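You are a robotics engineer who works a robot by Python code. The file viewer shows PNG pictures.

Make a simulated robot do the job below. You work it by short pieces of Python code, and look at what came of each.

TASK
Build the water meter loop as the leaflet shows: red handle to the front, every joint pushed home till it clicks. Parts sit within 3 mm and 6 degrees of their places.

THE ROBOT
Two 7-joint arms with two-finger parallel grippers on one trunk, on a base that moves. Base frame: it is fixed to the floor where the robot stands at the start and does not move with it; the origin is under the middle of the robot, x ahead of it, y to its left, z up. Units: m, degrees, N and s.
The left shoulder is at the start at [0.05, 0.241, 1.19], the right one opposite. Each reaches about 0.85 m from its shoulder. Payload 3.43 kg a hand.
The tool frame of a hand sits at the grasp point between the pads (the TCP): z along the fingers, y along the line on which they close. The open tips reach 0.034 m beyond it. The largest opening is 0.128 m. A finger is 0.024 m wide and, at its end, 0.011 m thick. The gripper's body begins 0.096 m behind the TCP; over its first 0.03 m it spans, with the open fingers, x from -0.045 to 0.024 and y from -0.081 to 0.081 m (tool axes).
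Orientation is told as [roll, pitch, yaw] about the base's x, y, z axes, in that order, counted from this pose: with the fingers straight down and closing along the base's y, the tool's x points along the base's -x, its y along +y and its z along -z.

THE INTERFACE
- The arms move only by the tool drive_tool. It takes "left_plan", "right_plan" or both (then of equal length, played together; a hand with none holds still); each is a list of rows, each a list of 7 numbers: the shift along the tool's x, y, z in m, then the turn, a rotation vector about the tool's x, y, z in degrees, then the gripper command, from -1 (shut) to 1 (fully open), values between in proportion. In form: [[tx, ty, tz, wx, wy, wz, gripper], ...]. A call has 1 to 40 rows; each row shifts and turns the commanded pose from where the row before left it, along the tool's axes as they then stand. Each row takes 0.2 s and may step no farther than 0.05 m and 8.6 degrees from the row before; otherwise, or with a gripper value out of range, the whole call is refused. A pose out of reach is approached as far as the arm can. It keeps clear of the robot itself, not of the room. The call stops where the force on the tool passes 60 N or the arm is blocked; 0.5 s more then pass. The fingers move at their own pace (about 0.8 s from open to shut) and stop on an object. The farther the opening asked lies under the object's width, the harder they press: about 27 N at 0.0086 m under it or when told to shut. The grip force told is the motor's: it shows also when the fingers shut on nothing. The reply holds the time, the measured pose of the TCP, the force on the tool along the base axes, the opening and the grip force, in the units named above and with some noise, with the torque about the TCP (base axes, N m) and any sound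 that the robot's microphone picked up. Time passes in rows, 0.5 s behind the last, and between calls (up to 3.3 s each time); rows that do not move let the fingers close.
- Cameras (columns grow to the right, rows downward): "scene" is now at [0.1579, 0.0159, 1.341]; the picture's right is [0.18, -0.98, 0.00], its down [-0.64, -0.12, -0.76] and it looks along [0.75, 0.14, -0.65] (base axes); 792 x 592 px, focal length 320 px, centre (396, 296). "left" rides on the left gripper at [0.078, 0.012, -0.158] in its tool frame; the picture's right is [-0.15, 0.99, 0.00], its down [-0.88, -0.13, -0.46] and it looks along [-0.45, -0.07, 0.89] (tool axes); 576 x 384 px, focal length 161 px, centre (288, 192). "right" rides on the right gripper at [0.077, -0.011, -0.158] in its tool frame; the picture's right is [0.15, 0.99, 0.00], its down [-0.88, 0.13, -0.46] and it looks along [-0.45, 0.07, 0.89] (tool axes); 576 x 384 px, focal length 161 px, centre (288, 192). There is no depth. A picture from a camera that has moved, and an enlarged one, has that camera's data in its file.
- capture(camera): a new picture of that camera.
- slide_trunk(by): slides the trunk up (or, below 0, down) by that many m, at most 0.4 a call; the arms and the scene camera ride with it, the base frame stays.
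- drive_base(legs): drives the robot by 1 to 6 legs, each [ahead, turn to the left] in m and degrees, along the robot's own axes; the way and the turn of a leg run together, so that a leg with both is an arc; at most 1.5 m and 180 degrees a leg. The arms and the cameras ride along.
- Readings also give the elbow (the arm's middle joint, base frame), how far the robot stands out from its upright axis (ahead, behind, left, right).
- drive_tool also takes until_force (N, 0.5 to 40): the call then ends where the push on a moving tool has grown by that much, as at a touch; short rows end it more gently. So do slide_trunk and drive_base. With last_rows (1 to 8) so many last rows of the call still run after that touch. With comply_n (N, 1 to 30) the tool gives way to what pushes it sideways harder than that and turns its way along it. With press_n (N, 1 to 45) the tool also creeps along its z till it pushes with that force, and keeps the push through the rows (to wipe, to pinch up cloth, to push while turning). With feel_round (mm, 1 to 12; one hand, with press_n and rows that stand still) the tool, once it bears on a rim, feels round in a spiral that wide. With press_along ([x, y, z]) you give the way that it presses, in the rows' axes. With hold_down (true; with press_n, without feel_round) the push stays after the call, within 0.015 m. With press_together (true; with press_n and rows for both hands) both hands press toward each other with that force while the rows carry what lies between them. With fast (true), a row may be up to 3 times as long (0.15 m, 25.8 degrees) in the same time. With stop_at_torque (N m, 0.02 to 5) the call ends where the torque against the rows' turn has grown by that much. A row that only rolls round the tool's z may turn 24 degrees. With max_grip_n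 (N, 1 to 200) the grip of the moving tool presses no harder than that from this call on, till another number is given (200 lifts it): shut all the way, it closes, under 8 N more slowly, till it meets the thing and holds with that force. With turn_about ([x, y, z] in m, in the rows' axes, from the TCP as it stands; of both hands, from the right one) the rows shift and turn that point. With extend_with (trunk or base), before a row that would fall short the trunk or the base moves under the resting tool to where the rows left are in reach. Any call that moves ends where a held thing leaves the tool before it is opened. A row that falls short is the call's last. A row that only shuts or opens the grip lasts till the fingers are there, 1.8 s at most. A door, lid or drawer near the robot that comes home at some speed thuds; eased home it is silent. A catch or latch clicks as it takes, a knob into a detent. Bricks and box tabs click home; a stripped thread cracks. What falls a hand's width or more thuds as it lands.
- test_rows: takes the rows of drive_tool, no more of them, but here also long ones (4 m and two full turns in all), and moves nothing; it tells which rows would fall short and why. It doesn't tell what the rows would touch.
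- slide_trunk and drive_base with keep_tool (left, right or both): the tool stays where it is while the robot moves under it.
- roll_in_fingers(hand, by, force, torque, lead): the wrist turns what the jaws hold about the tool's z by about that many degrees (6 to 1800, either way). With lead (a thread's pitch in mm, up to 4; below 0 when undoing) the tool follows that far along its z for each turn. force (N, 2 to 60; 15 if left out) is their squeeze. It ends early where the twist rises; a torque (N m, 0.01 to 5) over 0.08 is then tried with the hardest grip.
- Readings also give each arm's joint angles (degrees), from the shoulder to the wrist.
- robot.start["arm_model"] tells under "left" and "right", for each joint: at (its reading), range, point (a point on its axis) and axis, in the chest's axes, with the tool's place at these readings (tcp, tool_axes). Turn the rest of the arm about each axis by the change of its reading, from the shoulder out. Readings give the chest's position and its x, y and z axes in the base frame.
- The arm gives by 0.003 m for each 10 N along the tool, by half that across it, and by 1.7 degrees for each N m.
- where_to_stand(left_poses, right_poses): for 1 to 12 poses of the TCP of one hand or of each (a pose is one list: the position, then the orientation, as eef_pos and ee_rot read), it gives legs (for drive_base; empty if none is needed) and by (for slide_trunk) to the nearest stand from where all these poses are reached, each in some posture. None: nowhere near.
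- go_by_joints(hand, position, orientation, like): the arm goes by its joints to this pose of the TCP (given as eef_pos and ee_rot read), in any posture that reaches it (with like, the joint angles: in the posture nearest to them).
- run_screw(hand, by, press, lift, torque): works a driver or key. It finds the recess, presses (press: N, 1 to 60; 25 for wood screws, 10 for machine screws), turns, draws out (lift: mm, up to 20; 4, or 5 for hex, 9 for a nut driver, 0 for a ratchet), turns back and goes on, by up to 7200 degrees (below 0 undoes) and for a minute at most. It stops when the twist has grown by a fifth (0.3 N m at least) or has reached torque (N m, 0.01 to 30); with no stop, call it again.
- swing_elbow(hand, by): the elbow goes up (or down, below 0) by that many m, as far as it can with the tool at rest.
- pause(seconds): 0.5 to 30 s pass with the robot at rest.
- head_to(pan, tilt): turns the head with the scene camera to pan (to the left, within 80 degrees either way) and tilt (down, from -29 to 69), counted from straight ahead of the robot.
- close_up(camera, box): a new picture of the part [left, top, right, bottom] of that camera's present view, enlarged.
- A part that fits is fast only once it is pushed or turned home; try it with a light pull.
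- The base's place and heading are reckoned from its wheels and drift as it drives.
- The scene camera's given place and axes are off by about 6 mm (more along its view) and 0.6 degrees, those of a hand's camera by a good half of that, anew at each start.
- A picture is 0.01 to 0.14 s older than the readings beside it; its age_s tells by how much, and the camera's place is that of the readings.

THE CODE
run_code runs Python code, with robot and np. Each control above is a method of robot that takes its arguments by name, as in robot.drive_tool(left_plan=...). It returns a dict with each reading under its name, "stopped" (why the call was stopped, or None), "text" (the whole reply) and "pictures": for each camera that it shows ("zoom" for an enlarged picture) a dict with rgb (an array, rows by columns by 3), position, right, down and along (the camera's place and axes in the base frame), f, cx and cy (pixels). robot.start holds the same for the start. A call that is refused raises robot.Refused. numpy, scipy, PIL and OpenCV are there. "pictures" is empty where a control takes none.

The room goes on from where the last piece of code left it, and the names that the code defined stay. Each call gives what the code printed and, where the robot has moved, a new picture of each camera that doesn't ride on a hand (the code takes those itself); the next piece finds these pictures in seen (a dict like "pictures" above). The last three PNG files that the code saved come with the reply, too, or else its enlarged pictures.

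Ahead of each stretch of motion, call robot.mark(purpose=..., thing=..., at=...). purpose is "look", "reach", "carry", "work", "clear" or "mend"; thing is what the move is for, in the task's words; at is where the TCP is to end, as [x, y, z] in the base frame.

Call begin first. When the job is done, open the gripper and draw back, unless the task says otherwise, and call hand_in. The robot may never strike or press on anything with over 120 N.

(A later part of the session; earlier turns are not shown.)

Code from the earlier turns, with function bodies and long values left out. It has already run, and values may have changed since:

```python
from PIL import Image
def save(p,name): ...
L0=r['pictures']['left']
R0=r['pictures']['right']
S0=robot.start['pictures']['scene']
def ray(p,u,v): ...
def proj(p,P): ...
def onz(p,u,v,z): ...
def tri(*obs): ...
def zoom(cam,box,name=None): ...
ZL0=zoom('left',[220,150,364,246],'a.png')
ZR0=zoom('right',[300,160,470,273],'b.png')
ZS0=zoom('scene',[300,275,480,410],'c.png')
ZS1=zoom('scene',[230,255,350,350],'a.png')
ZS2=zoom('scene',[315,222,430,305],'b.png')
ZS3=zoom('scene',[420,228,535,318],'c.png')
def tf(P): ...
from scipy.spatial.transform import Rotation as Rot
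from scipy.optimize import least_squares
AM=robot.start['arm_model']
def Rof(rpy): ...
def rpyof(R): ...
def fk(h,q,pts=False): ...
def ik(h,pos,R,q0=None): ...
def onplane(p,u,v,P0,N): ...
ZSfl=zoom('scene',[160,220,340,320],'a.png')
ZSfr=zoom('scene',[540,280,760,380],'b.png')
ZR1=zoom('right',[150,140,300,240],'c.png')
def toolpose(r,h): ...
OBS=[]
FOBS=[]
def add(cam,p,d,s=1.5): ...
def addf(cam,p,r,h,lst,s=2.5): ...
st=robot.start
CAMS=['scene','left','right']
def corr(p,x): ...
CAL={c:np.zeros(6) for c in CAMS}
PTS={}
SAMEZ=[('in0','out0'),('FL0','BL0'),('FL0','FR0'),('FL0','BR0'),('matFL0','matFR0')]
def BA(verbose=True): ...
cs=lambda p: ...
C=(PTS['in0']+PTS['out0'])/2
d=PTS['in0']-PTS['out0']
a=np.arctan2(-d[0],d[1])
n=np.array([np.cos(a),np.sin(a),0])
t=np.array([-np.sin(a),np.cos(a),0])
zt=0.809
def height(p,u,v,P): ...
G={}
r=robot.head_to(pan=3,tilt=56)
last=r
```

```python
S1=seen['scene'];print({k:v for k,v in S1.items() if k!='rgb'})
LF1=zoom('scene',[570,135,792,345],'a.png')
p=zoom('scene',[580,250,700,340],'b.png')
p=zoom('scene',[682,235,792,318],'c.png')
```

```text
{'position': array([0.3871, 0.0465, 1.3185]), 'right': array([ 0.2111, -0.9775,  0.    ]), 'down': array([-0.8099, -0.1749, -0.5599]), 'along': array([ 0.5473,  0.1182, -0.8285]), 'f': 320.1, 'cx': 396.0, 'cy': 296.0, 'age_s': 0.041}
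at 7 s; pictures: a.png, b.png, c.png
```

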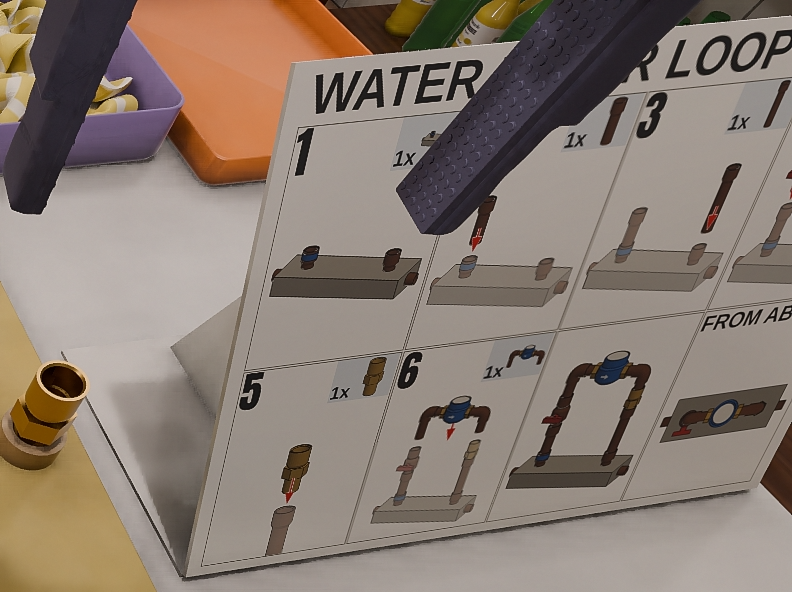

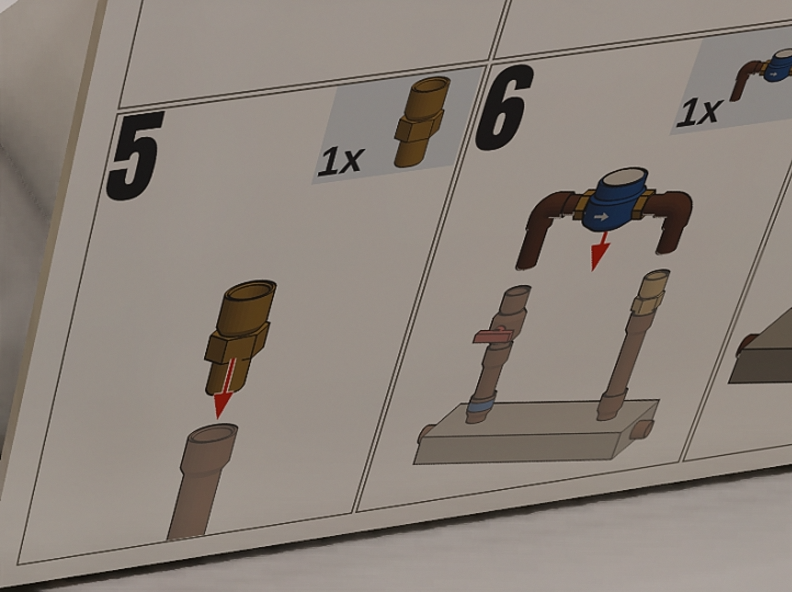

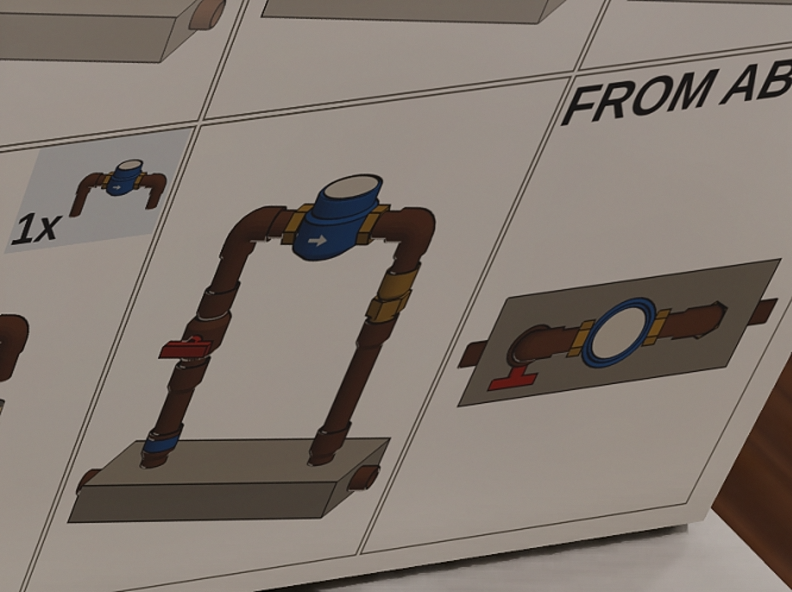

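```python
L1=robot.capture(camera="left")['pictures']['left'];R1=robot.capture(camera="right")['pictures']['right']
Image.fromarray(np.hstack([L1['rgb'],R1['rgb']])).save('a.png')
```

```text
at 7 s; pictures: a.png
```

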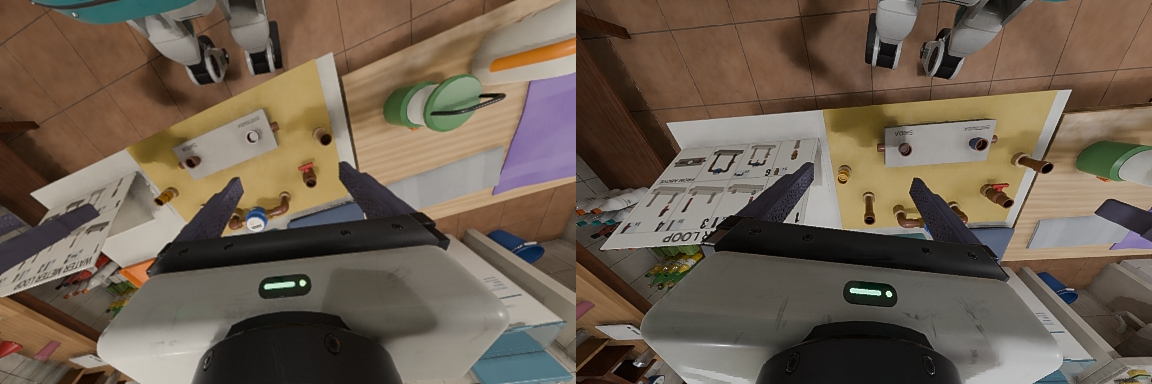

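```python
import cv2
from scipy import ndimage as ndi
def zoomat(cam,P,k=6,base=None):
    base=base or robot.capture(camera=cam)['pictures'][cam]
    H,W=base['rgb'].shape[:2];u,v=proj(corr(base,CAL[cam]),P);w,h=W/k,H/k
    l=np.clip(round(u-w/2),0,W-round(w));tp=np.clip(round(v-h/2),0,H-round(h))
    return zoom(cam,[l,tp,l+round(w),tp+round(h)])
def crop(p,uv,half,out=260):
    s=out/(2*half);M=np.array([[s,0,(0.5-uv[0])*s+out/2-0.5],[0,s,(0.5-uv[1])*s+out/2-0.5]])
    return cv2.warpAffine(p['rgb'],M,(out,out),flags=cv2.INTER_CUBIC),s
guess=dict(inl=PTS['in0'],out=PTS['out0'],short=[0.575,0.378,0.902],valve=PTS['valve0'],long=[0.837,-0.02,0.946],brass=[0.77,-0.121,0.8825],dial=[0.822,0.187,0.929])
Z1={};rows=[]
for c,b in(('scene',S1),('left',L1),('right',R1)):
    row=[]
    for k,P in guess.items():
        Z1[c,k]=p=zoomat(c,P,base=b);uv=proj(corr(p,CAL[c]),P)
        dist=(np.array(P)-p['position'])@p['along']
        row.append(crop(p,uv,0.04*p['f']/dist,220)[0])
    rows.append(np.hstack(row))
Image.fromarray(np.vstack(rows)).save('a.png')
```

```text
at 7 s; pictures: a.png
```

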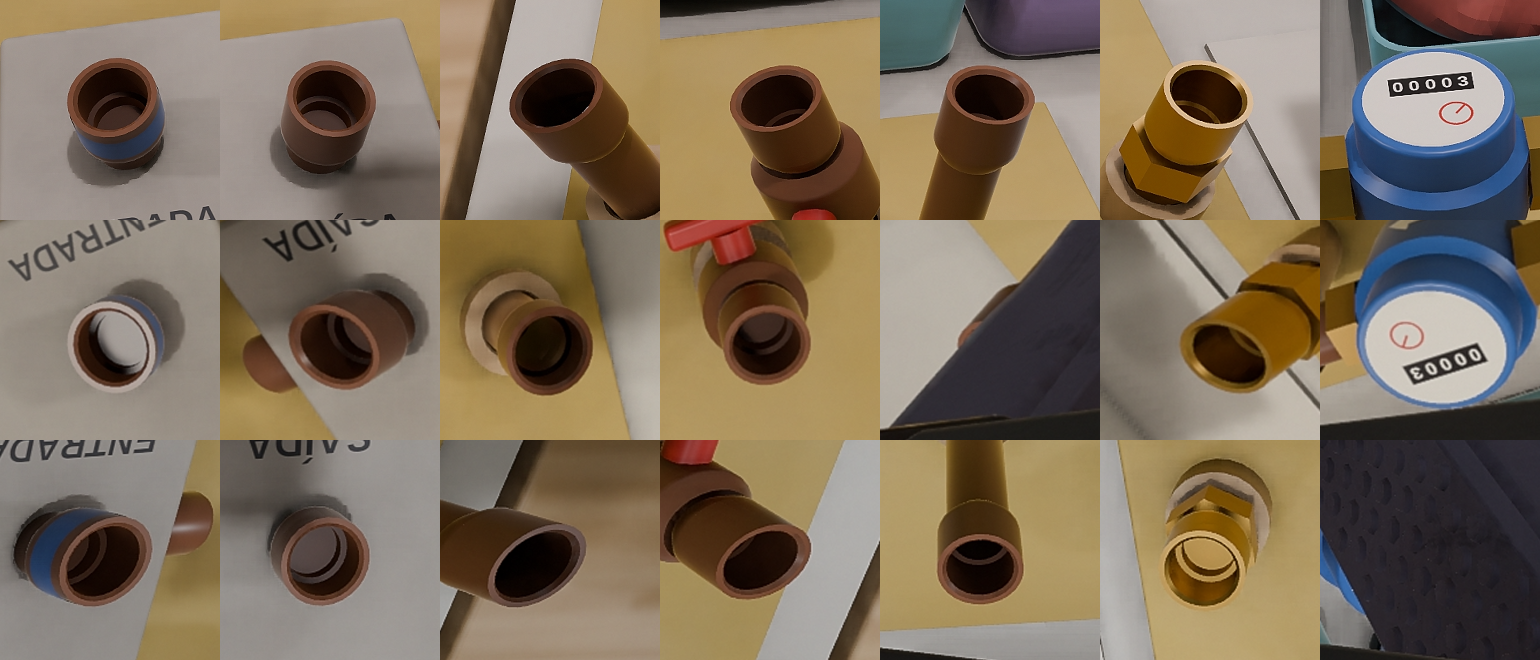

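```python
TH=np.linspace(0,2*np.pi,120,endpoint=False);CIR=np.stack([np.cos(TH),np.sin(TH),0*TH],1)
def samp(img,uv):
    uv=np.asarray(uv);sh=uv.shape[:-1];uv=uv.reshape(-1,2)
    return np.stack([ndi.map_coordinates(img[...,i],[uv[:,1]-.5,uv[:,0]-.5],order=1,mode='nearest') for i in range(3)],-1).reshape(sh+(3,))
def rect(q,P,half=0.03,res=0.0002):
    g=np.arange(-half,half+res/2,res);X,Y=np.meshgrid(g,g,indexing='ij')
    return samp(q['rgb'].astype(np.float32),proj(q,np.stack([X+P[0],Y+P[1],0*X+P[2]],-1))),g
from scipy.optimize import minimize
def rimfit(c,p,P,radii=(0.0131,0.016),search=0.008,mask=None):
    q=corr(p,CAL[c]);P=np.array(P,float);res=0.0002;half=max(radii)+search+0.004
    im,g=rect(q,P,half,res);sm=ndi.gaussian_filter(np.sqrt(im+4),(1.2,1.2,0));gx,gy=np.gradient(sm,axis=(0,1))
    ci=CIR if mask is None else CIR[mask]
    def score(x,y,rs):
        s=0
        for r_ in rs:
            ij=[(x+r_*ci[:,0]+half)/res,(y+r_*ci[:,1]+half)/res]
            e=np.sqrt(sum((ndi.map_coordinates(gx[...,k],ij,order=1)*ci[:,0]+ndi.map_coordinates(gy[...,k],ij,order=1)*ci[:,1])**2 for k in range(3)))
            s+=np.mean(np.sqrt(e+0.01))
        return s
    gs=np.arange(-search,search+1e-6,0.0005)
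    _,bx,by=max((score(x,y,radii),x,y) for x in gs for y in gs)
    x0=np.r_[bx,by,radii]*1000
    o=minimize(lambda v:-score(v[0]/1000,v[1]/1000,v[2:]/1000),x0,method='Nelder-Mead',options=dict(initial_simplex=np.vstack([x0,x0+0.2*np.eye(len(x0))]),xatol=0.01,fatol=1e-5))
    v=o.x/1000;Pc=P+[v[0],v[1],0]
    vis=np.ascontiguousarray(np.clip(im,0,255).astype(np.uint8))
    for r_ in v[2:]:
        for cc in ci[::3]:
            i,j=int(round((v[0]+r_*cc[0]+half)/res)),int(round((v[1]+r_*cc[1]+half)/res))
            if 0<=i<len(vis) and 0<=j<len(vis): vis[i,j]=(0,255,0)
    return Pc,proj(q,Pc),v[2:],cv2.resize(vis[::-1,::-1],(280,280),interpolation=cv2.INTER_AREA)
def sheet(ims,name,nc=5):
    ims=list(ims)
    while len(ims)%nc: ims.append(np.zeros_like(ims[0]))
    Image.fromarray(np.vstack([np.hstack(ims[i:i+nc]) for i in range(0,len(ims),nc)])).save(name)
ims=[];new=[]
for (c,k),p in Z1.items():
    if (c,k) in(('left','long'),('right','dial')): continue
    Pc,uv,rs,vis=rimfit(c,p,guess[k],radii=(0.0255,) if k=='dial' else (0.0131,0.016));ims.append(vis);print(c,k,Pc,rs*1000);new.append((c,p,uv[0],uv[1],k+'1',0.7))
sheet(ims,'a.png')
```

```text
scene inl [0.5813 0.1919 0.8848] [12.6532 16.6305]
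scene out [0.6518 0.015  0.8848] [12.074  16.1744]
scene short [0.5813 0.3792 0.902 ] [13.8828 16.0318]
scene valve [0.7013 0.3527 0.9041] [14.0071 16.1502]
scene long [ 0.8456 -0.0196  0.946 ] [13.8921 16.0149]
scene brass [ 0.7776 -0.1206  0.8825] [13.8714 16.0647]
scene dial [0.8285 0.1875 0.929 ] [25.8936]
left inl [0.5832 0.191  0.8848] [13.5826 16.295 ]
left out [0.6533 0.015  0.8848] [12.3695 16.1418]
left short [0.5826 0.3786 0.902 ] [12.4187 15.9879]
left valve [0.7015 0.3515 0.9041] [12.4687 16.1252]
left brass [ 0.7786 -0.1184  0.8825] [14.0914 14.0905]
left dial [0.8305 0.1885 0.929 ] [26.0857]
right inl [0.581  0.1923 0.8848] [12.1801 16.2159]
right out [0.6512 0.015  0.8848] [12.612  16.1817]
right short [0.5815 0.3785 0.902 ] [13.98   16.1183]
right valve [0.7007 0.3535 0.9041] [14.0333 16.1985]
right long [ 0.8458 -0.0209  0.946 ] [12.4476 16.4732]
right brass [ 0.7678 -0.1196  0.8825] [13.0185 15.4139]
at 7 s; pictures: a.png
```

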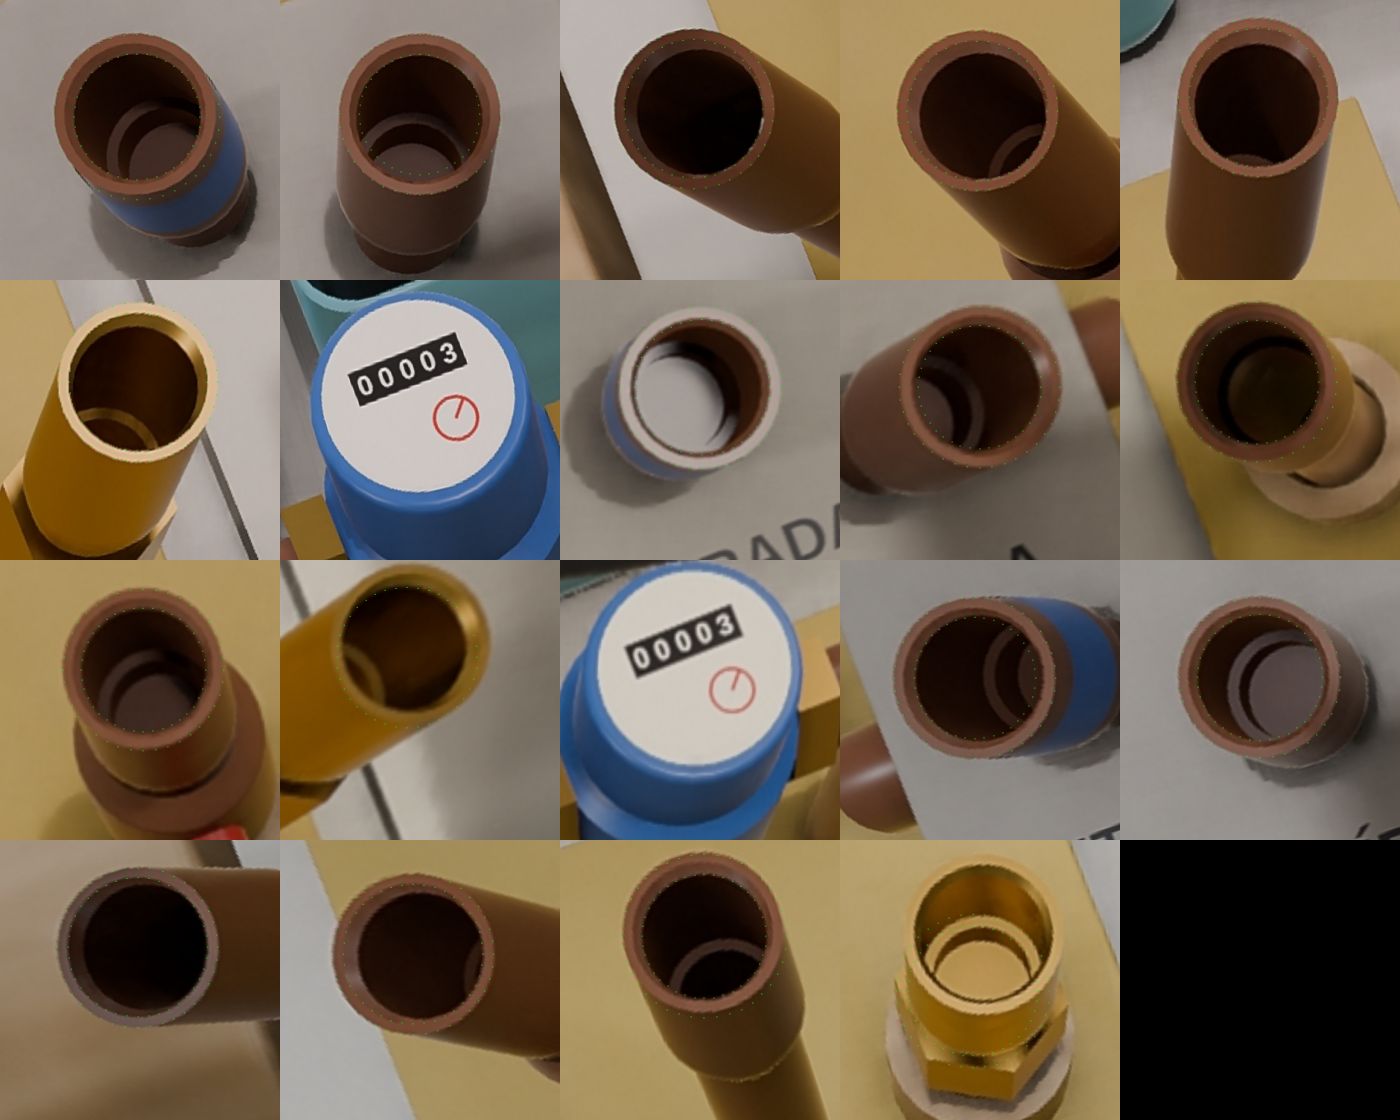

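```python
def rimfit(c,p,P,radii=(0.0140,0.0161),search=0.004,mask=None):
    q=corr(p,CAL[c]);P=np.array(P,float);res=0.0002;half=max(radii)+search+0.004;radii=np.array(radii)
    im,g=rect(q,P,half,res);sm=ndi.gaussian_filter(np.sqrt(im+4),(1.2,1.2,0));gx,gy=np.gradient(sm,axis=(0,1))
    ci=CIR if mask is None else CIR[mask]
    def score(x,y,rs):
        s=0
        for r_ in rs:
            ij=[(x+r_*ci[:,0]+half)/res,(y+r_*ci[:,1]+half)/res]
            e=np.sqrt(sum((ndi.map_coordinates(gx[...,k],ij,order=1)*ci[:,0]+ndi.map_coordinates(gy[...,k],ij,order=1)*ci[:,1])**2 for k in range(3)))
            s+=np.mean(np.sqrt(e+0.01))
        return s
    gs=np.arange(-search,search+1e-6,0.0004)
    _,bx,by=max((score(x,y,radii),x,y) for x in gs for y in gs)
    x0=np.r_[bx*1000,by*1000,0]
    o=minimize(lambda v:-score(v[0]/1000,v[1]/1000,radii*(1+v[2]/16)),x0,method='Nelder-Mead',options=dict(initial_simplex=np.vstack([x0,x0+0.2*np.eye(3)]),xatol=0.01,fatol=1e-5))
    v=o.x/1000;Pc=P+[v[0],v[1],0];rs=radii*(1+o.x[2]/16)
    vis=np.ascontiguousarray(np.clip(im,0,255).astype(np.uint8))
    for r_ in rs:
        for cc in ci[::3]:
            i,j=int(round((v[0]+r_*cc[0]+half)/res)),int(round((v[1]+r_*cc[1]+half)/res))
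            if 0<=i<len(vis) and 0<=j<len(vis): vis[i,j]=(0,255,0)
    return Pc,proj(q,Pc),rs,cv2.resize(vis[::-1,::-1],(280,280),interpolation=cv2.INTER_AREA)
guess={k:np.array(v)+[0.0065,0,0] for k,v in guess.items()}
ims=[];new=[]
for (c,k),p in Z1.items():
    if (c,k) in(('left','long'),('right','dial')): continue
    Pc,uv,rs,vis=rimfit(c,p,guess[k],**(dict(radii=(0.026,)) if k=='dial' else {}));ims.append(vis);print(c,k,Pc,rs*1000);new.append((c,p,uv[0],uv[1],k+'1',0.7))
sheet(ims,'a.png')
OBS+=new;SAMEZ.append(('inl1','out1'))
SAMEZ+=[('inl1','in0'),('short1','short0'),('valve1','valve0')]
s=BA()
```

```text
scene inl [0.5819 0.1924 0.8848] [14.1043 16.22  ]
scene out [0.6518 0.015  0.8848] [14.0826 16.195 ]
scene short [0.5813 0.3792 0.902 ] [13.9284 16.0176]
scene valve [0.7013 0.3526 0.9041] [14.0334 16.1384]
scene long [ 0.8456 -0.0196  0.946 ] [13.917  16.0045]
scene brass [ 0.7776 -0.1206  0.8825] [13.9021 15.9874]
scene dial [0.8285 0.1875 0.929 ] [25.8878]
left inl [0.583  0.1913 0.8848] [14.0107 16.1123]
left out [0.6535 0.0147 0.8848] [14.0449 16.1516]
left short [0.5827 0.3787 0.902 ] [13.8887 15.9719]
left valve [0.7018 0.3516 0.9041] [14.0161 16.1185]
left brass [ 0.7814 -0.1191  0.8825] [13.8831 15.9656]
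left dial [0.8305 0.1885 0.929 ] [26.0875]
right inl [0.581  0.1926 0.8848] [14.1106 16.2272]
right out [0.6513 0.0152 0.8848] [14.0843 16.197 ]
right short [0.5815 0.3785 0.902 ] [14.0038 16.1044]
right valve [0.7007 0.3535 0.9041] [14.0712 16.1819]
right long [ 0.8467 -0.0205  0.946 ] [13.929  16.0183]
right brass [ 0.7792 -0.1217  0.8825] [13.9099 15.9964]
scene [ 1.7  1.9 -0.2] [-0.17  0.56 -0.42] sd [1.1 1.1 0.8] [0.17 0.13 0.07]
left [-2.8  1.2 -6.4] [0.18 0.11 0.4 ] sd [0.6 0.8 1.1] [0.16 0.13 0.08]
right [ 1.1 -1.2 -4.2] [-0.1  -0.01 -0.04] sd [0.7 0.8 1.1] [0.16 0.13 0.07]
BL0 [0.608  0.2568 0.8475] [1.8 1.3 2.1]
BR0 [ 0.7149 -0.0117  0.847 ] [2.5 1.1 2.2]
FL0 [0.5091 0.2175 0.8471] [1.4 1.  2.1]
FLb0 [0.508  0.2158 0.8136] [1.7 1.2 2.7]
FR0 [ 0.6142 -0.0506  0.8471] [1.9 1.  2.1]
brass1 [ 0.7808 -0.122   0.8802] [1.1 0.6 1.7]
dial1 [0.8306 0.1878 0.9285] [1.1 0.5 1.6]
in0 [0.5765 0.1909 0.8862] [1.4 0.9 1.4]
inl1 [0.5818 0.1918 0.8863] [0.7 0.4 1.3]
long1 [ 0.8482 -0.0202  0.9451] [1.2 0.5 1.6]
matFL0 [0.3974 0.3509 0.8084] [1.7 2.8 3.2]
matFR0 [ 0.6234 -0.2243  0.8084] [2.7 1.5 3.2]
out0 [0.6462 0.0146 0.8862] [1.7 0.9 1.6]
out1 [0.6516 0.015  0.8861] [0.7 0.4 1.3]
short0 [0.5773 0.3795 0.9011] [1.7 1.4 1.7]
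short1 [0.5823 0.3799 0.9013] [0.8 0.8 1.5]
valve0 [0.6952 0.3511 0.906 ] [2.1 1.5 1.7]
valve1 [0.7009 0.3516 0.906 ] [0.9 0.8 1.6]
finger [0.0115 0.034  0.0007] rms 0.4688571983631558 max 1.3754970196428455
at 7 s; pictures: a.png
```

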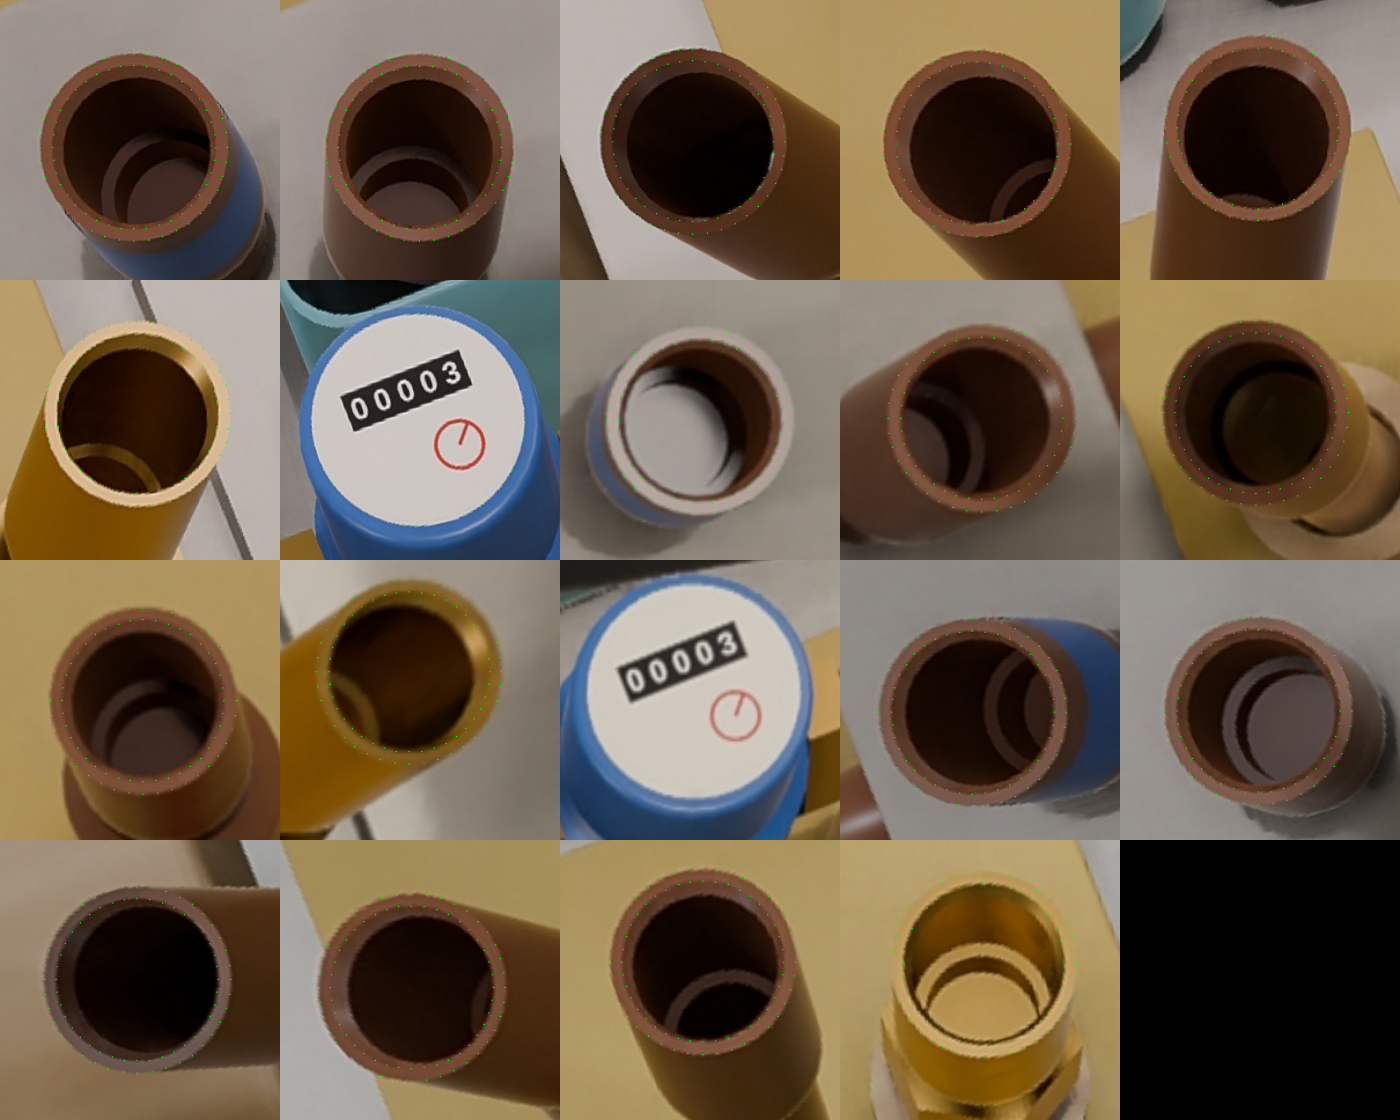

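```python
C=(PTS['inl1']+PTS['out1'])/2;C[2]=0;d=PTS['inl1']-PTS['out1'];a=np.arctan2(-d[0],d[1]);n=np.array([np.cos(a),np.sin(a),0]); t=np.array([-np.sin(a),np.cos(a),0]);A=np.degrees(a);print(A,np.linalg.norm(d))
cl=lambda p:corr(p,CAL['left']);cr=lambda p:corr(p,CAL['right'])
Ph=PTS['valve1']-0.035*n-[0,0,0.047]
Hs=zoomat('scene',Ph);Hl=zoomat('left',Ph);Hr=zoomat('right',Ph)
save(Hs,'a.png');Image.fromarray(np.hstack([Hl['rgb'],Hr['rgb']])).save('b.png')
q0=cs(S0);q0['position']=q0['position']+[0.0054,0.0005,0]
P,e=tri((q0,537,200),(cs(LF1),291,63));print('leaf top',P,tf(P),e)
P=onz(cs(LF1),184,578,0.806);print(P,tf(P))
Mz=zoom('scene',[300,175,440,280],'c.png')
```

```text
21.56337741360328 0.1901490353222323
leaf top [ 0.8459 -0.167   1.0614] [ 0.1137 -0.3357  1.0614] [3.2070003840636334e-06, 3.2070003842374768e-06]
[ 0.7012 -0.2212  0.806 ] [-0.0407 -0.333   0.806 ]
at 7 s; pictures: a.png, b.png, c.png
```

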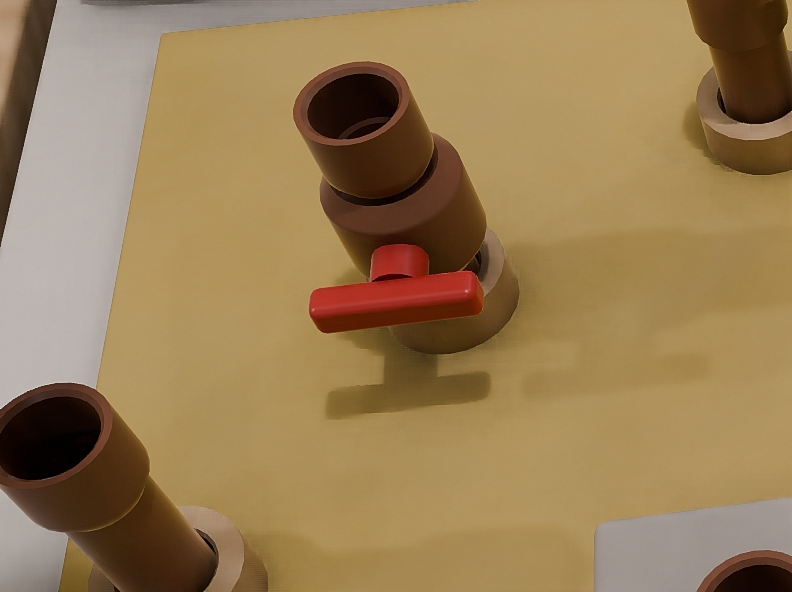

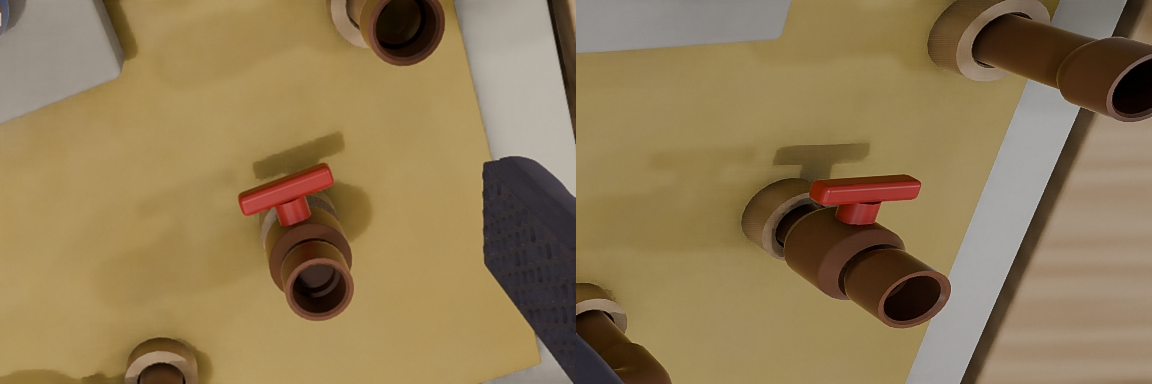

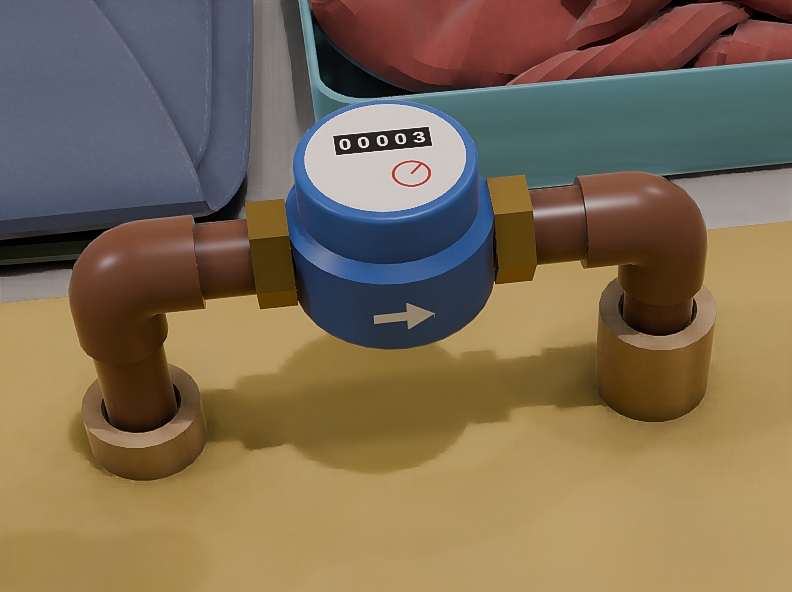

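```python
def ang(q,p1,p2,z):
    d=onz(q,*p1,z)-onz(q,*p2,z)
    if d[1]<0:d=-d
    return round(np.degrees(np.arctan2(-d[0],d[1])),2)
print(ang(cl(Hl),(240,197),(326,164),0.86),ang(cl(Hl),(247,215),(333,183),0.86),ang(cs(Hs),(325,333),(478,315),0.855),ang(cs(Hs),(316,290),(470,271),0.865))
ims=[]
for c,p,P,z in [('scene',Mz,PTS['dial1']+0.095*t,0.829),('scene',Mz,PTS['dial1']-0.095*t,0.849),('scene',Z1['scene','short'],PTS['short1'],0.829),('left',Z1['left','short'],PTS['short1'],0.829),('scene',zoomat('scene',PTS['long1']-[0,0,0.08]),PTS['long1'],0.829),('right',Z1['right','long'],PTS['long1'],0.829),('right',Z1['right','brass'],PTS['brass1'],0.829),('right',Hr,PTS['valve1'],0.829)]:
    P=np.array([P[0],P[1],z]);Pc,uv,rs,vis=rimfit(c,p,P,radii=(0.0145,0.0215));ims.append(vis);print(c,P,(Pc-P)*1000,rs*1000)
for c in('scene','right'):
    im,g=rect(corr(Z1[c,'brass'],CAL[c]),PTS['brass1']-[0,0,0.029],0.028);ims.append(im[::-1,::-1][:280,:280].astype(np.uint8))
sheet(ims,'a.png')
# leaflet rectified
Pa=onz(cs(LF1),184,578,0.808);Pb=np.array([0.8459,-0.167,1.0614]);up=(Pb-Pa)/np.linalg.norm(Pb-Pa)
p=zoom('scene',[590,250,670,330])
X,Y=np.meshgrid(np.arange(0.03,0.12,0.00012),np.arange(0.14,0.02,-0.00012))
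Image.fromarray(samp(p['rgb'].astype(np.float32),proj(cs(p),Pa-X[...,None]*t+Y[...,None]*up)).astype(np.uint8)).save('b.png')
```

```text
22.47 22.05 21.3 21.9
scene [0.7957 0.2762 0.829 ] [-0.8637 -0.242   0.    ] [14.3563 21.2869]
scene [0.8655 0.0995 0.849 ] [-1.2113 -0.0231  0.    ] [14.3681 21.3044]
scene [0.5823 0.3799 0.829 ] [-0.0282  0.3626  0.    ] [14.4275 21.3925]
left [0.5823 0.3799 0.829 ] [0.447  0.2218 0.    ] [14.4314 21.3983]
scene [ 0.8482 -0.0202  0.829 ] [-1.1146  0.1701  0.    ] [14.3734 21.3123]
right [ 0.8482 -0.0202  0.829 ] [-0.3522  0.2193  0.    ] [14.3667 21.3023]
right [ 0.7808 -0.122   0.829 ] [-0.3506  0.2124  0.    ] [14.3998 21.3514]
right [0.7009 0.3516 0.829 ] [0.1957 0.6147 0.    ] [14.4269 21.3916]
at 7 s; pictures: a.png, b.png
```

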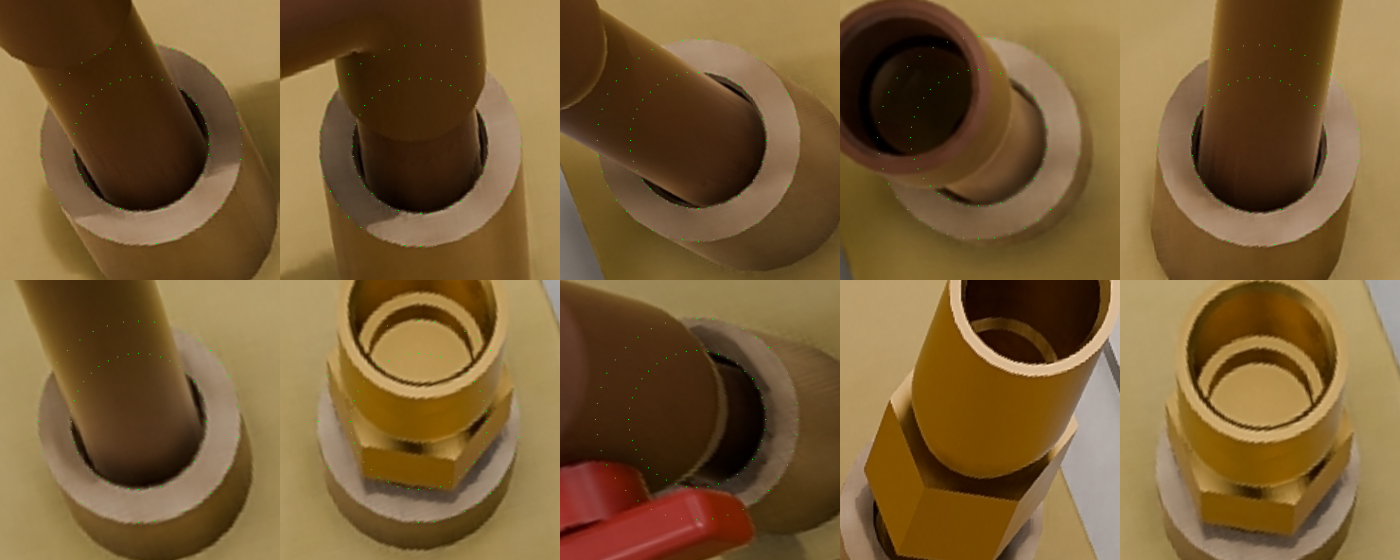

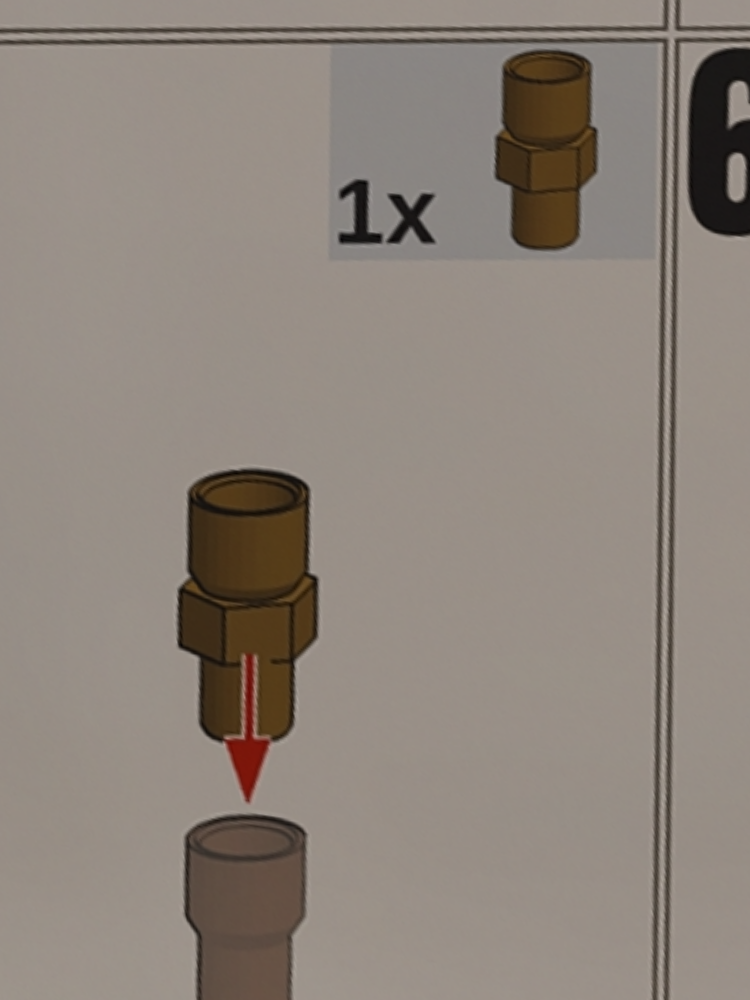

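```python
def gcmd(w): return float(np.clip(w/0.064-1,-1,1))
GR={'left':1.0,'right':1.0}
def brief(r,h):
    global last; last=r
    print('t',r['t'],h,r[h+'_eef_pos'],r[h+'_ee_rot'],'F',r[h+'_force'],'T',r[h+'_ft_torque'],'w',r[h+'_grip_width'],'g',r[h+'_gripper_force'],'stopped',r['stopped'])
    for ln in r['text'].splitlines():
        if not ln.startswith(('t:','left_e','right_e','left_force:','right_force:','left_ft','right_ft','left_grip','right_grip','left_joint','right_joint','trunk travel','stands out','chest axes','head pan')): print('   ',ln)
def path(h,wps,rpy=None,grip=None,rad=0.04,vmax=0.04,turn=(0,0.8),gwin=(0,0.7),start=None,acc=0.012):
    p0,Ra=toolpose(last,h) if start is None else start
    Rb=Ra if rpy is None else Rof(rpy)
    W=[p0]+[np.array(w,float) for w in wps];pts=[W[0]]
    rads=np.broadcast_to(rad,(max(len(W)-2,1),))
    for i in range(1,len(W)-1):
        a_,b_=W[i-1]-W[i],W[i+1]-W[i];la,lb=np.linalg.norm(a_),np.linalg.norm(b_)
        ra=min(rads[i-1],la*(0.95 if i==1 else 0.5));rb=min(rads[i-1],lb*(0.95 if i==len(W)-2 else 0.5))
        for s in np.linspace(0,1,20): pts.append(W[i]+(1-s)**2*a_/la*ra+s**2*b_/lb*rb)
    pts.append(W[-1]);pts=np.array(pts);S=np.r_[0,np.cumsum(np.linalg.norm(np.diff(pts,axis=0),axis=1))];L=S[-1]
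    rv=Rot.from_matrix(Ra.T@Rb).as_rotvec();g0=GR[h];g1=g0 if grip is None else grip
    for N in range(1,41):
        k=np.arange(N)+0.5;w=np.minimum(np.minimum(k,N-k)*acc,vmax)
        if w.sum()<L and N<40: continue
        s=np.cumsum(w)/w.sum();rows=[];pp,Rp=p0,Ra
        for i in range(N):
            p=np.array([np.interp(s[i]*L,S,pts[:,j]) for j in range(3)])
            x=np.clip(((i+1)/N-turn[0])/(turn[1]-turn[0]),0,1);x=0.5*x+0.5*x*x*(3-2*x)
            R=Ra@Rot.from_rotvec(rv*x).as_matrix()
            g=g0+(g1-g0)*np.clip(((i+1)/N-gwin[0])/(gwin[1]-gwin[0]),0,1)
            rows.append([float(v) for v in np.r_[Rp.T@(p-pp),Rot.from_matrix(Rp.T@R).as_rotvec(degrees=True),g]]);pp,Rp=p,R
        if np.linalg.norm(np.array(rows)[:,3:6],axis=1).max()<8.4: break
    return rows
def run(h,rows,**kw):
    r=robot.drive_tool(**{h+'_plan':rows},**kw);GR[h]=rows[-1][6];brief(r,h);return r
def test(h,rows):
    r=robot.test_rows(**{h+'_plan':rows});print(len(rows),'rows:',r['text']);return r
def still(h,k=2,g=None): return [[0,0,0,0,0,0,GR[h] if g is None else g]]*k
Z=np.array([0,0,1.])
YL=9.2
gp=PTS['short1']-0.008*Z
rows=path('left',[gp+0.12*Z,gp],[0,0,YL],gcmd(0.06),rad=0.055)
r=test('left',rows);print({k:v for k,v in r.items() if k not in('pictures','text')});print(np.array(rows))
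```

```text
11 rows: every row is in reach
{'stopped': None, 'every row is in reach': ''}
[[-0.      0.0031  0.0047 -0.0075  0.      0.      0.862 ]
 [-0.0001  0.0093  0.0142 -0.0105  0.      0.      0.724 ]
 [-0.0001  0.0154  0.0237 -0.0126 -0.     -0.      0.586 ]
 [-0.0001  0.0206  0.0317 -0.0138  0.     -0.      0.4481]
 [-0.0001  0.0204  0.0317 -0.0142  0.      0.      0.3101]
 [-0.0001  0.0159  0.0341 -0.0136  0.     -0.      0.1721]
 [-0.0001  0.0085  0.0367 -0.0122 -0.      0.      0.0341]
 [-0.      0.0015  0.0377 -0.0099 -0.      0.     -0.0625]
 [-0.      0.      0.0283 -0.0057  0.      0.     -0.0625]
 [-0.     -0.      0.017   0.      0.      0.     -0.0625]
 [-0.     -0.      0.0057  0.      0.      0.     -0.0625]]
at 7 s; pictures: scene
```

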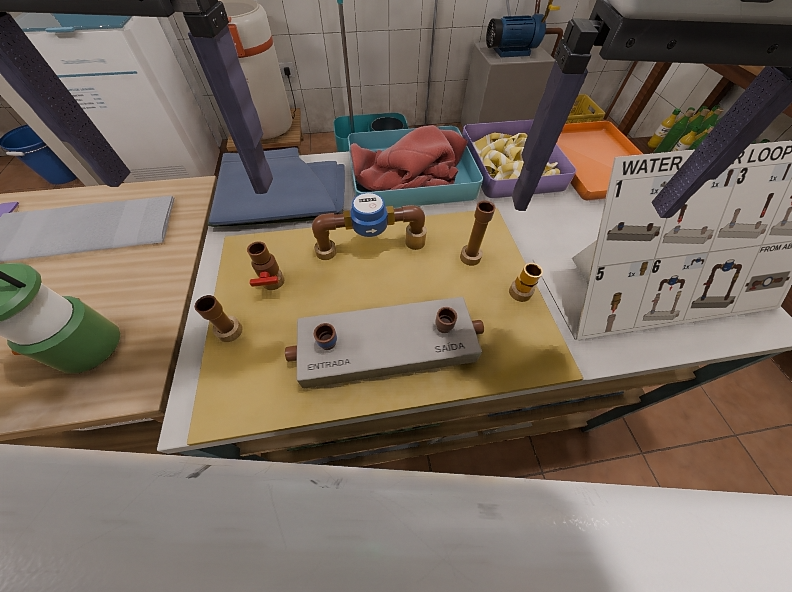

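```python
robot.mark(purpose="reach",thing="short pipe",at=gp.tolist())
r=run('left',rows)
def meas(lst,name='a.png',addobs=True,**kw):
    ims=[];out={}
    for c,k,P in lst:
        p=zoomat(c,P,k=6 if c=='scene' else 4);Pc,uv,rs,vis=rimfit(c,p,P,**kw);ims.append(vis);print(c,k,Pc,'d',((Pc-P)*1000).round(1),(rs*1000).round(2));out[c,k]=(p,Pc)
        if addobs and k: OBS.append((c,p,uv[0],uv[1],k,0.8))
    sheet(ims,name,nc=min(5,len(ims)));return out
o=meas([('left','short1',PTS['short1'])])
save(robot.capture(camera='left')['pictures']['left'],'b.png')
```

```text
t 9.8 left [0.5827, 0.3807, 0.8921] [0.2, -0.1, 9.1] F [0.0, -0.2, 0.5] T [-0.01, 0.03, -0.02] w 0.0603 g 0.0 stopped None
    left joints allow a turn about the tool's z of: [220.0, -120.0]
    robot x, y, heading: [0.2434, 0.02, 9.1]
    chest position: [0.2455, 0.0197, 1.1889]
    stops so far: 1
left short1 [0.5811 0.3798 0.9013] d [-1.2 -0.1  0. ] [13.93 16.02]
at 10 s; pictures: scene, a.png, b.png
```

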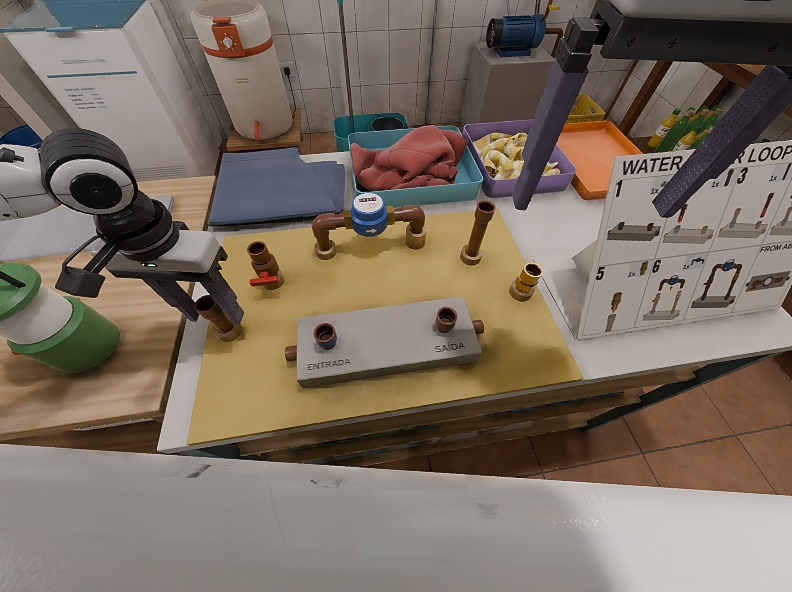

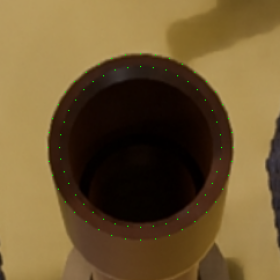

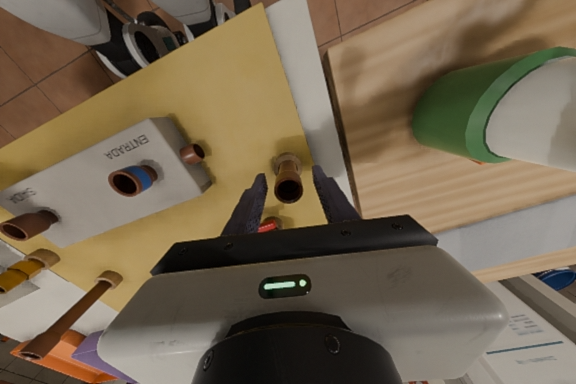

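```python
o=meas([('left','inl1',PTS['inl1']),('left','out1',PTS['out1'])],search=0.007)
def BA2(keys):
    BA(False)
    for c in CAMS: print(c,(CAL[c][:3]*1000).round(1),np.degrees(CAL[c][3:]).round(2))
    for k in keys: print(k,PTS[k])
K1=['inl1','out1','short1','valve1','long1','brass1','dial1']
BA2(K1)
```

```text
left inl1 [0.581  0.1909 0.8863] d [-0.7 -0.9  0. ] [14.04 16.14]
left out1 [0.6514 0.0135 0.8861] d [-0.3 -1.5  0. ] [14.06 16.17]
finger [0.0114 0.0341 0.0006] rms 0.4932966622724534 max 1.369119490907167
scene [ 2.1  1.2 -0.1] [-0.31  0.5  -0.46]
left [-2.8  2.  -6. ] [0.38 0.09 0.38]
right [ 1.1 -0.9 -3.7] [ 0.03  0.04 -0.07]
inl1 [0.581  0.1915 0.8867]
out1 [0.651  0.015  0.8865]
short1 [0.5815 0.3797 0.9012]
valve1 [0.7    0.3513 0.9059]
long1 [ 0.8475 -0.02    0.9446]
brass1 [ 0.78   -0.1216  0.8801]
dial1 [0.8296 0.1878 0.9282]
at 10 s; pictures: a.png
```

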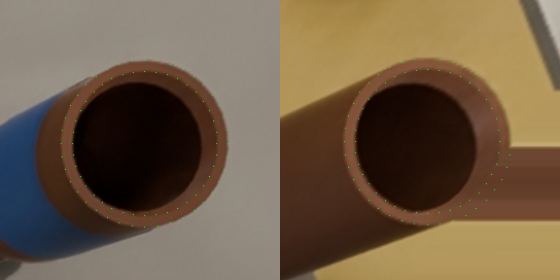

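```python
def small(h,P,rpy,k=1,g=None):
    p0,Ra=toolpose(last,h);d=Ra.T@(np.array(P)-p0)/k;w=Rot.from_matrix(Ra.T@Rof(rpy)).as_rotvec(degrees=True)/k if rpy is not None else np.zeros(3)
    return [[float(v) for v in np.r_[d,w,GR[h] if g is None else g]] for i in range(k)]
gp=np.r_[PTS['short1'][:2],0.8921]
robot.mark(purpose="reach",thing="short pipe",at=gp.tolist())
r=run('left',small('left',gp,[0,0,YL],1,gcmd(0.04))+still('left',2,-1))
def intool(h,P):
    p,R=toolpose(last,h);return R.T@(P-p)
o=meas([('left','',PTS['short1'])]);print(intool('left',o['left',''][1]))
```

```text
t 11.2 left [0.5815, 0.3789, 0.8923] [-0.3, 0.2, 9.1] F [0.5, -0.8, -0.1] T [-0.04, -0.01, 0.01] w 0.0316 g 27.1 stopped None
    left_mean force: [0.14, -0.08, 0.13]
    right_mean force: [0.05, 0.18, -0.07]
    left joints allow a turn about the tool's z of: [220.0, -120.0]
    robot x, y, heading: [0.2434, 0.02, 9.1]
    chest position: [0.2455, 0.0197, 1.1889]
    stops so far: 1
left  [0.5816 0.3794 0.9012] d [ 0.1 -0.2  0. ] [13.9  15.99]
[-0.0001  0.0005 -0.0089]
at 11 s; pictures: scene, a.png
```

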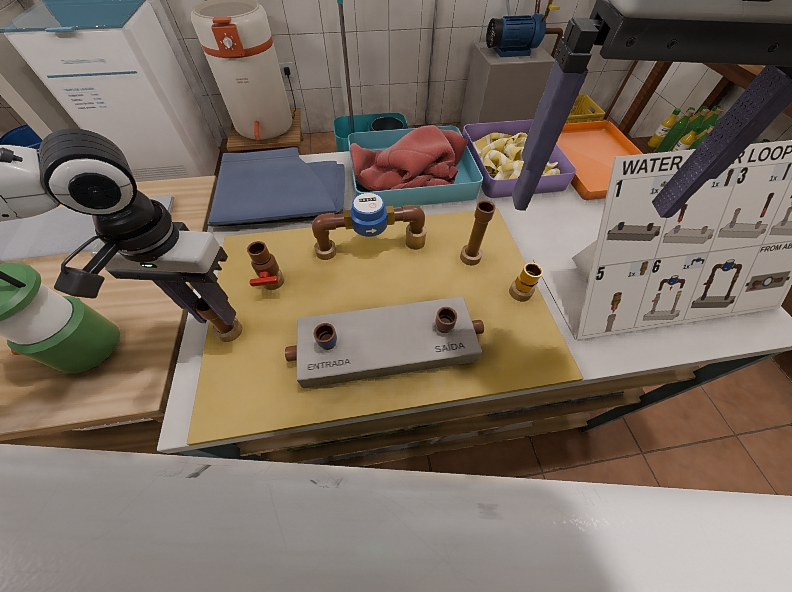

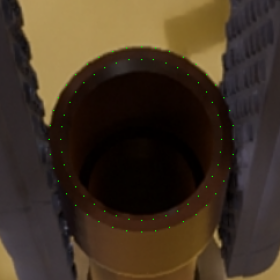

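```python
def camR(p):
    U,_,Vt=np.linalg.svd(np.array([p['right'],p['down'],p['along']]).T);return U@Vt
CT={}
for h,p in(('left',L0),('right',R0)):
    U,_,Vt=np.linalg.svd(np.array(AM[h]['tool_axes']).T);R=U@Vt
    CT[h]=(R.T@(p['position']-np.array(robot.start[h+'_eef_pos'])),R.T@camR(p))
def settle(show=True):
    global last
    last=dict(last)
    for h in('left','right'):
        p=robot.capture(camera=h)['pictures'][h];R=camR(p)@CT[h][1].T
        last[h+'_eef_pos']=p['position']-R@CT[h][0];last[h+'_ee_rot']=rpyof(R)
        if show: print(h,last[h+'_eef_pos'],last[h+'_ee_rot'].round(2))
settle()
p0,Rg=toolpose(last,'left');rpyg=last['left_ee_rot'].copy()
hv=np.r_[PTS['inl1'][:2],0.978]
robot.mark(purpose="carry",thing="short pipe",at=hv.tolist())
r=run('left',path('left',[np.r_[p0[:2],1.015],np.r_[hv[:2],1.015],hv],[0,rpyg[1],YL],rad=[0.06,0.05],vmax=0.035,acc=0.009))
```

```text
left [0.5818 0.3795 0.8925] [-0.27  0.27  9.07]
right [ 0.6707 -0.0929  1.1405] [0.07 0.   8.9 ]
t 14.3 left [0.5818, 0.1896, 0.9765] [-0.1, 0.1, 9.5] F [0.5, 0.0, -0.2] T [0.0, -0.03, -0.01] w 0.0316 g 26.8 stopped None
    left joints allow a turn about the tool's z of: [250.0, -90.0]
    robot x, y, heading: [0.2434, 0.02, 9.1]
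    chest position: [0.2455, 0.0197, 1.1893]
    stops so far: 1
at 14 s; pictures: scene
```

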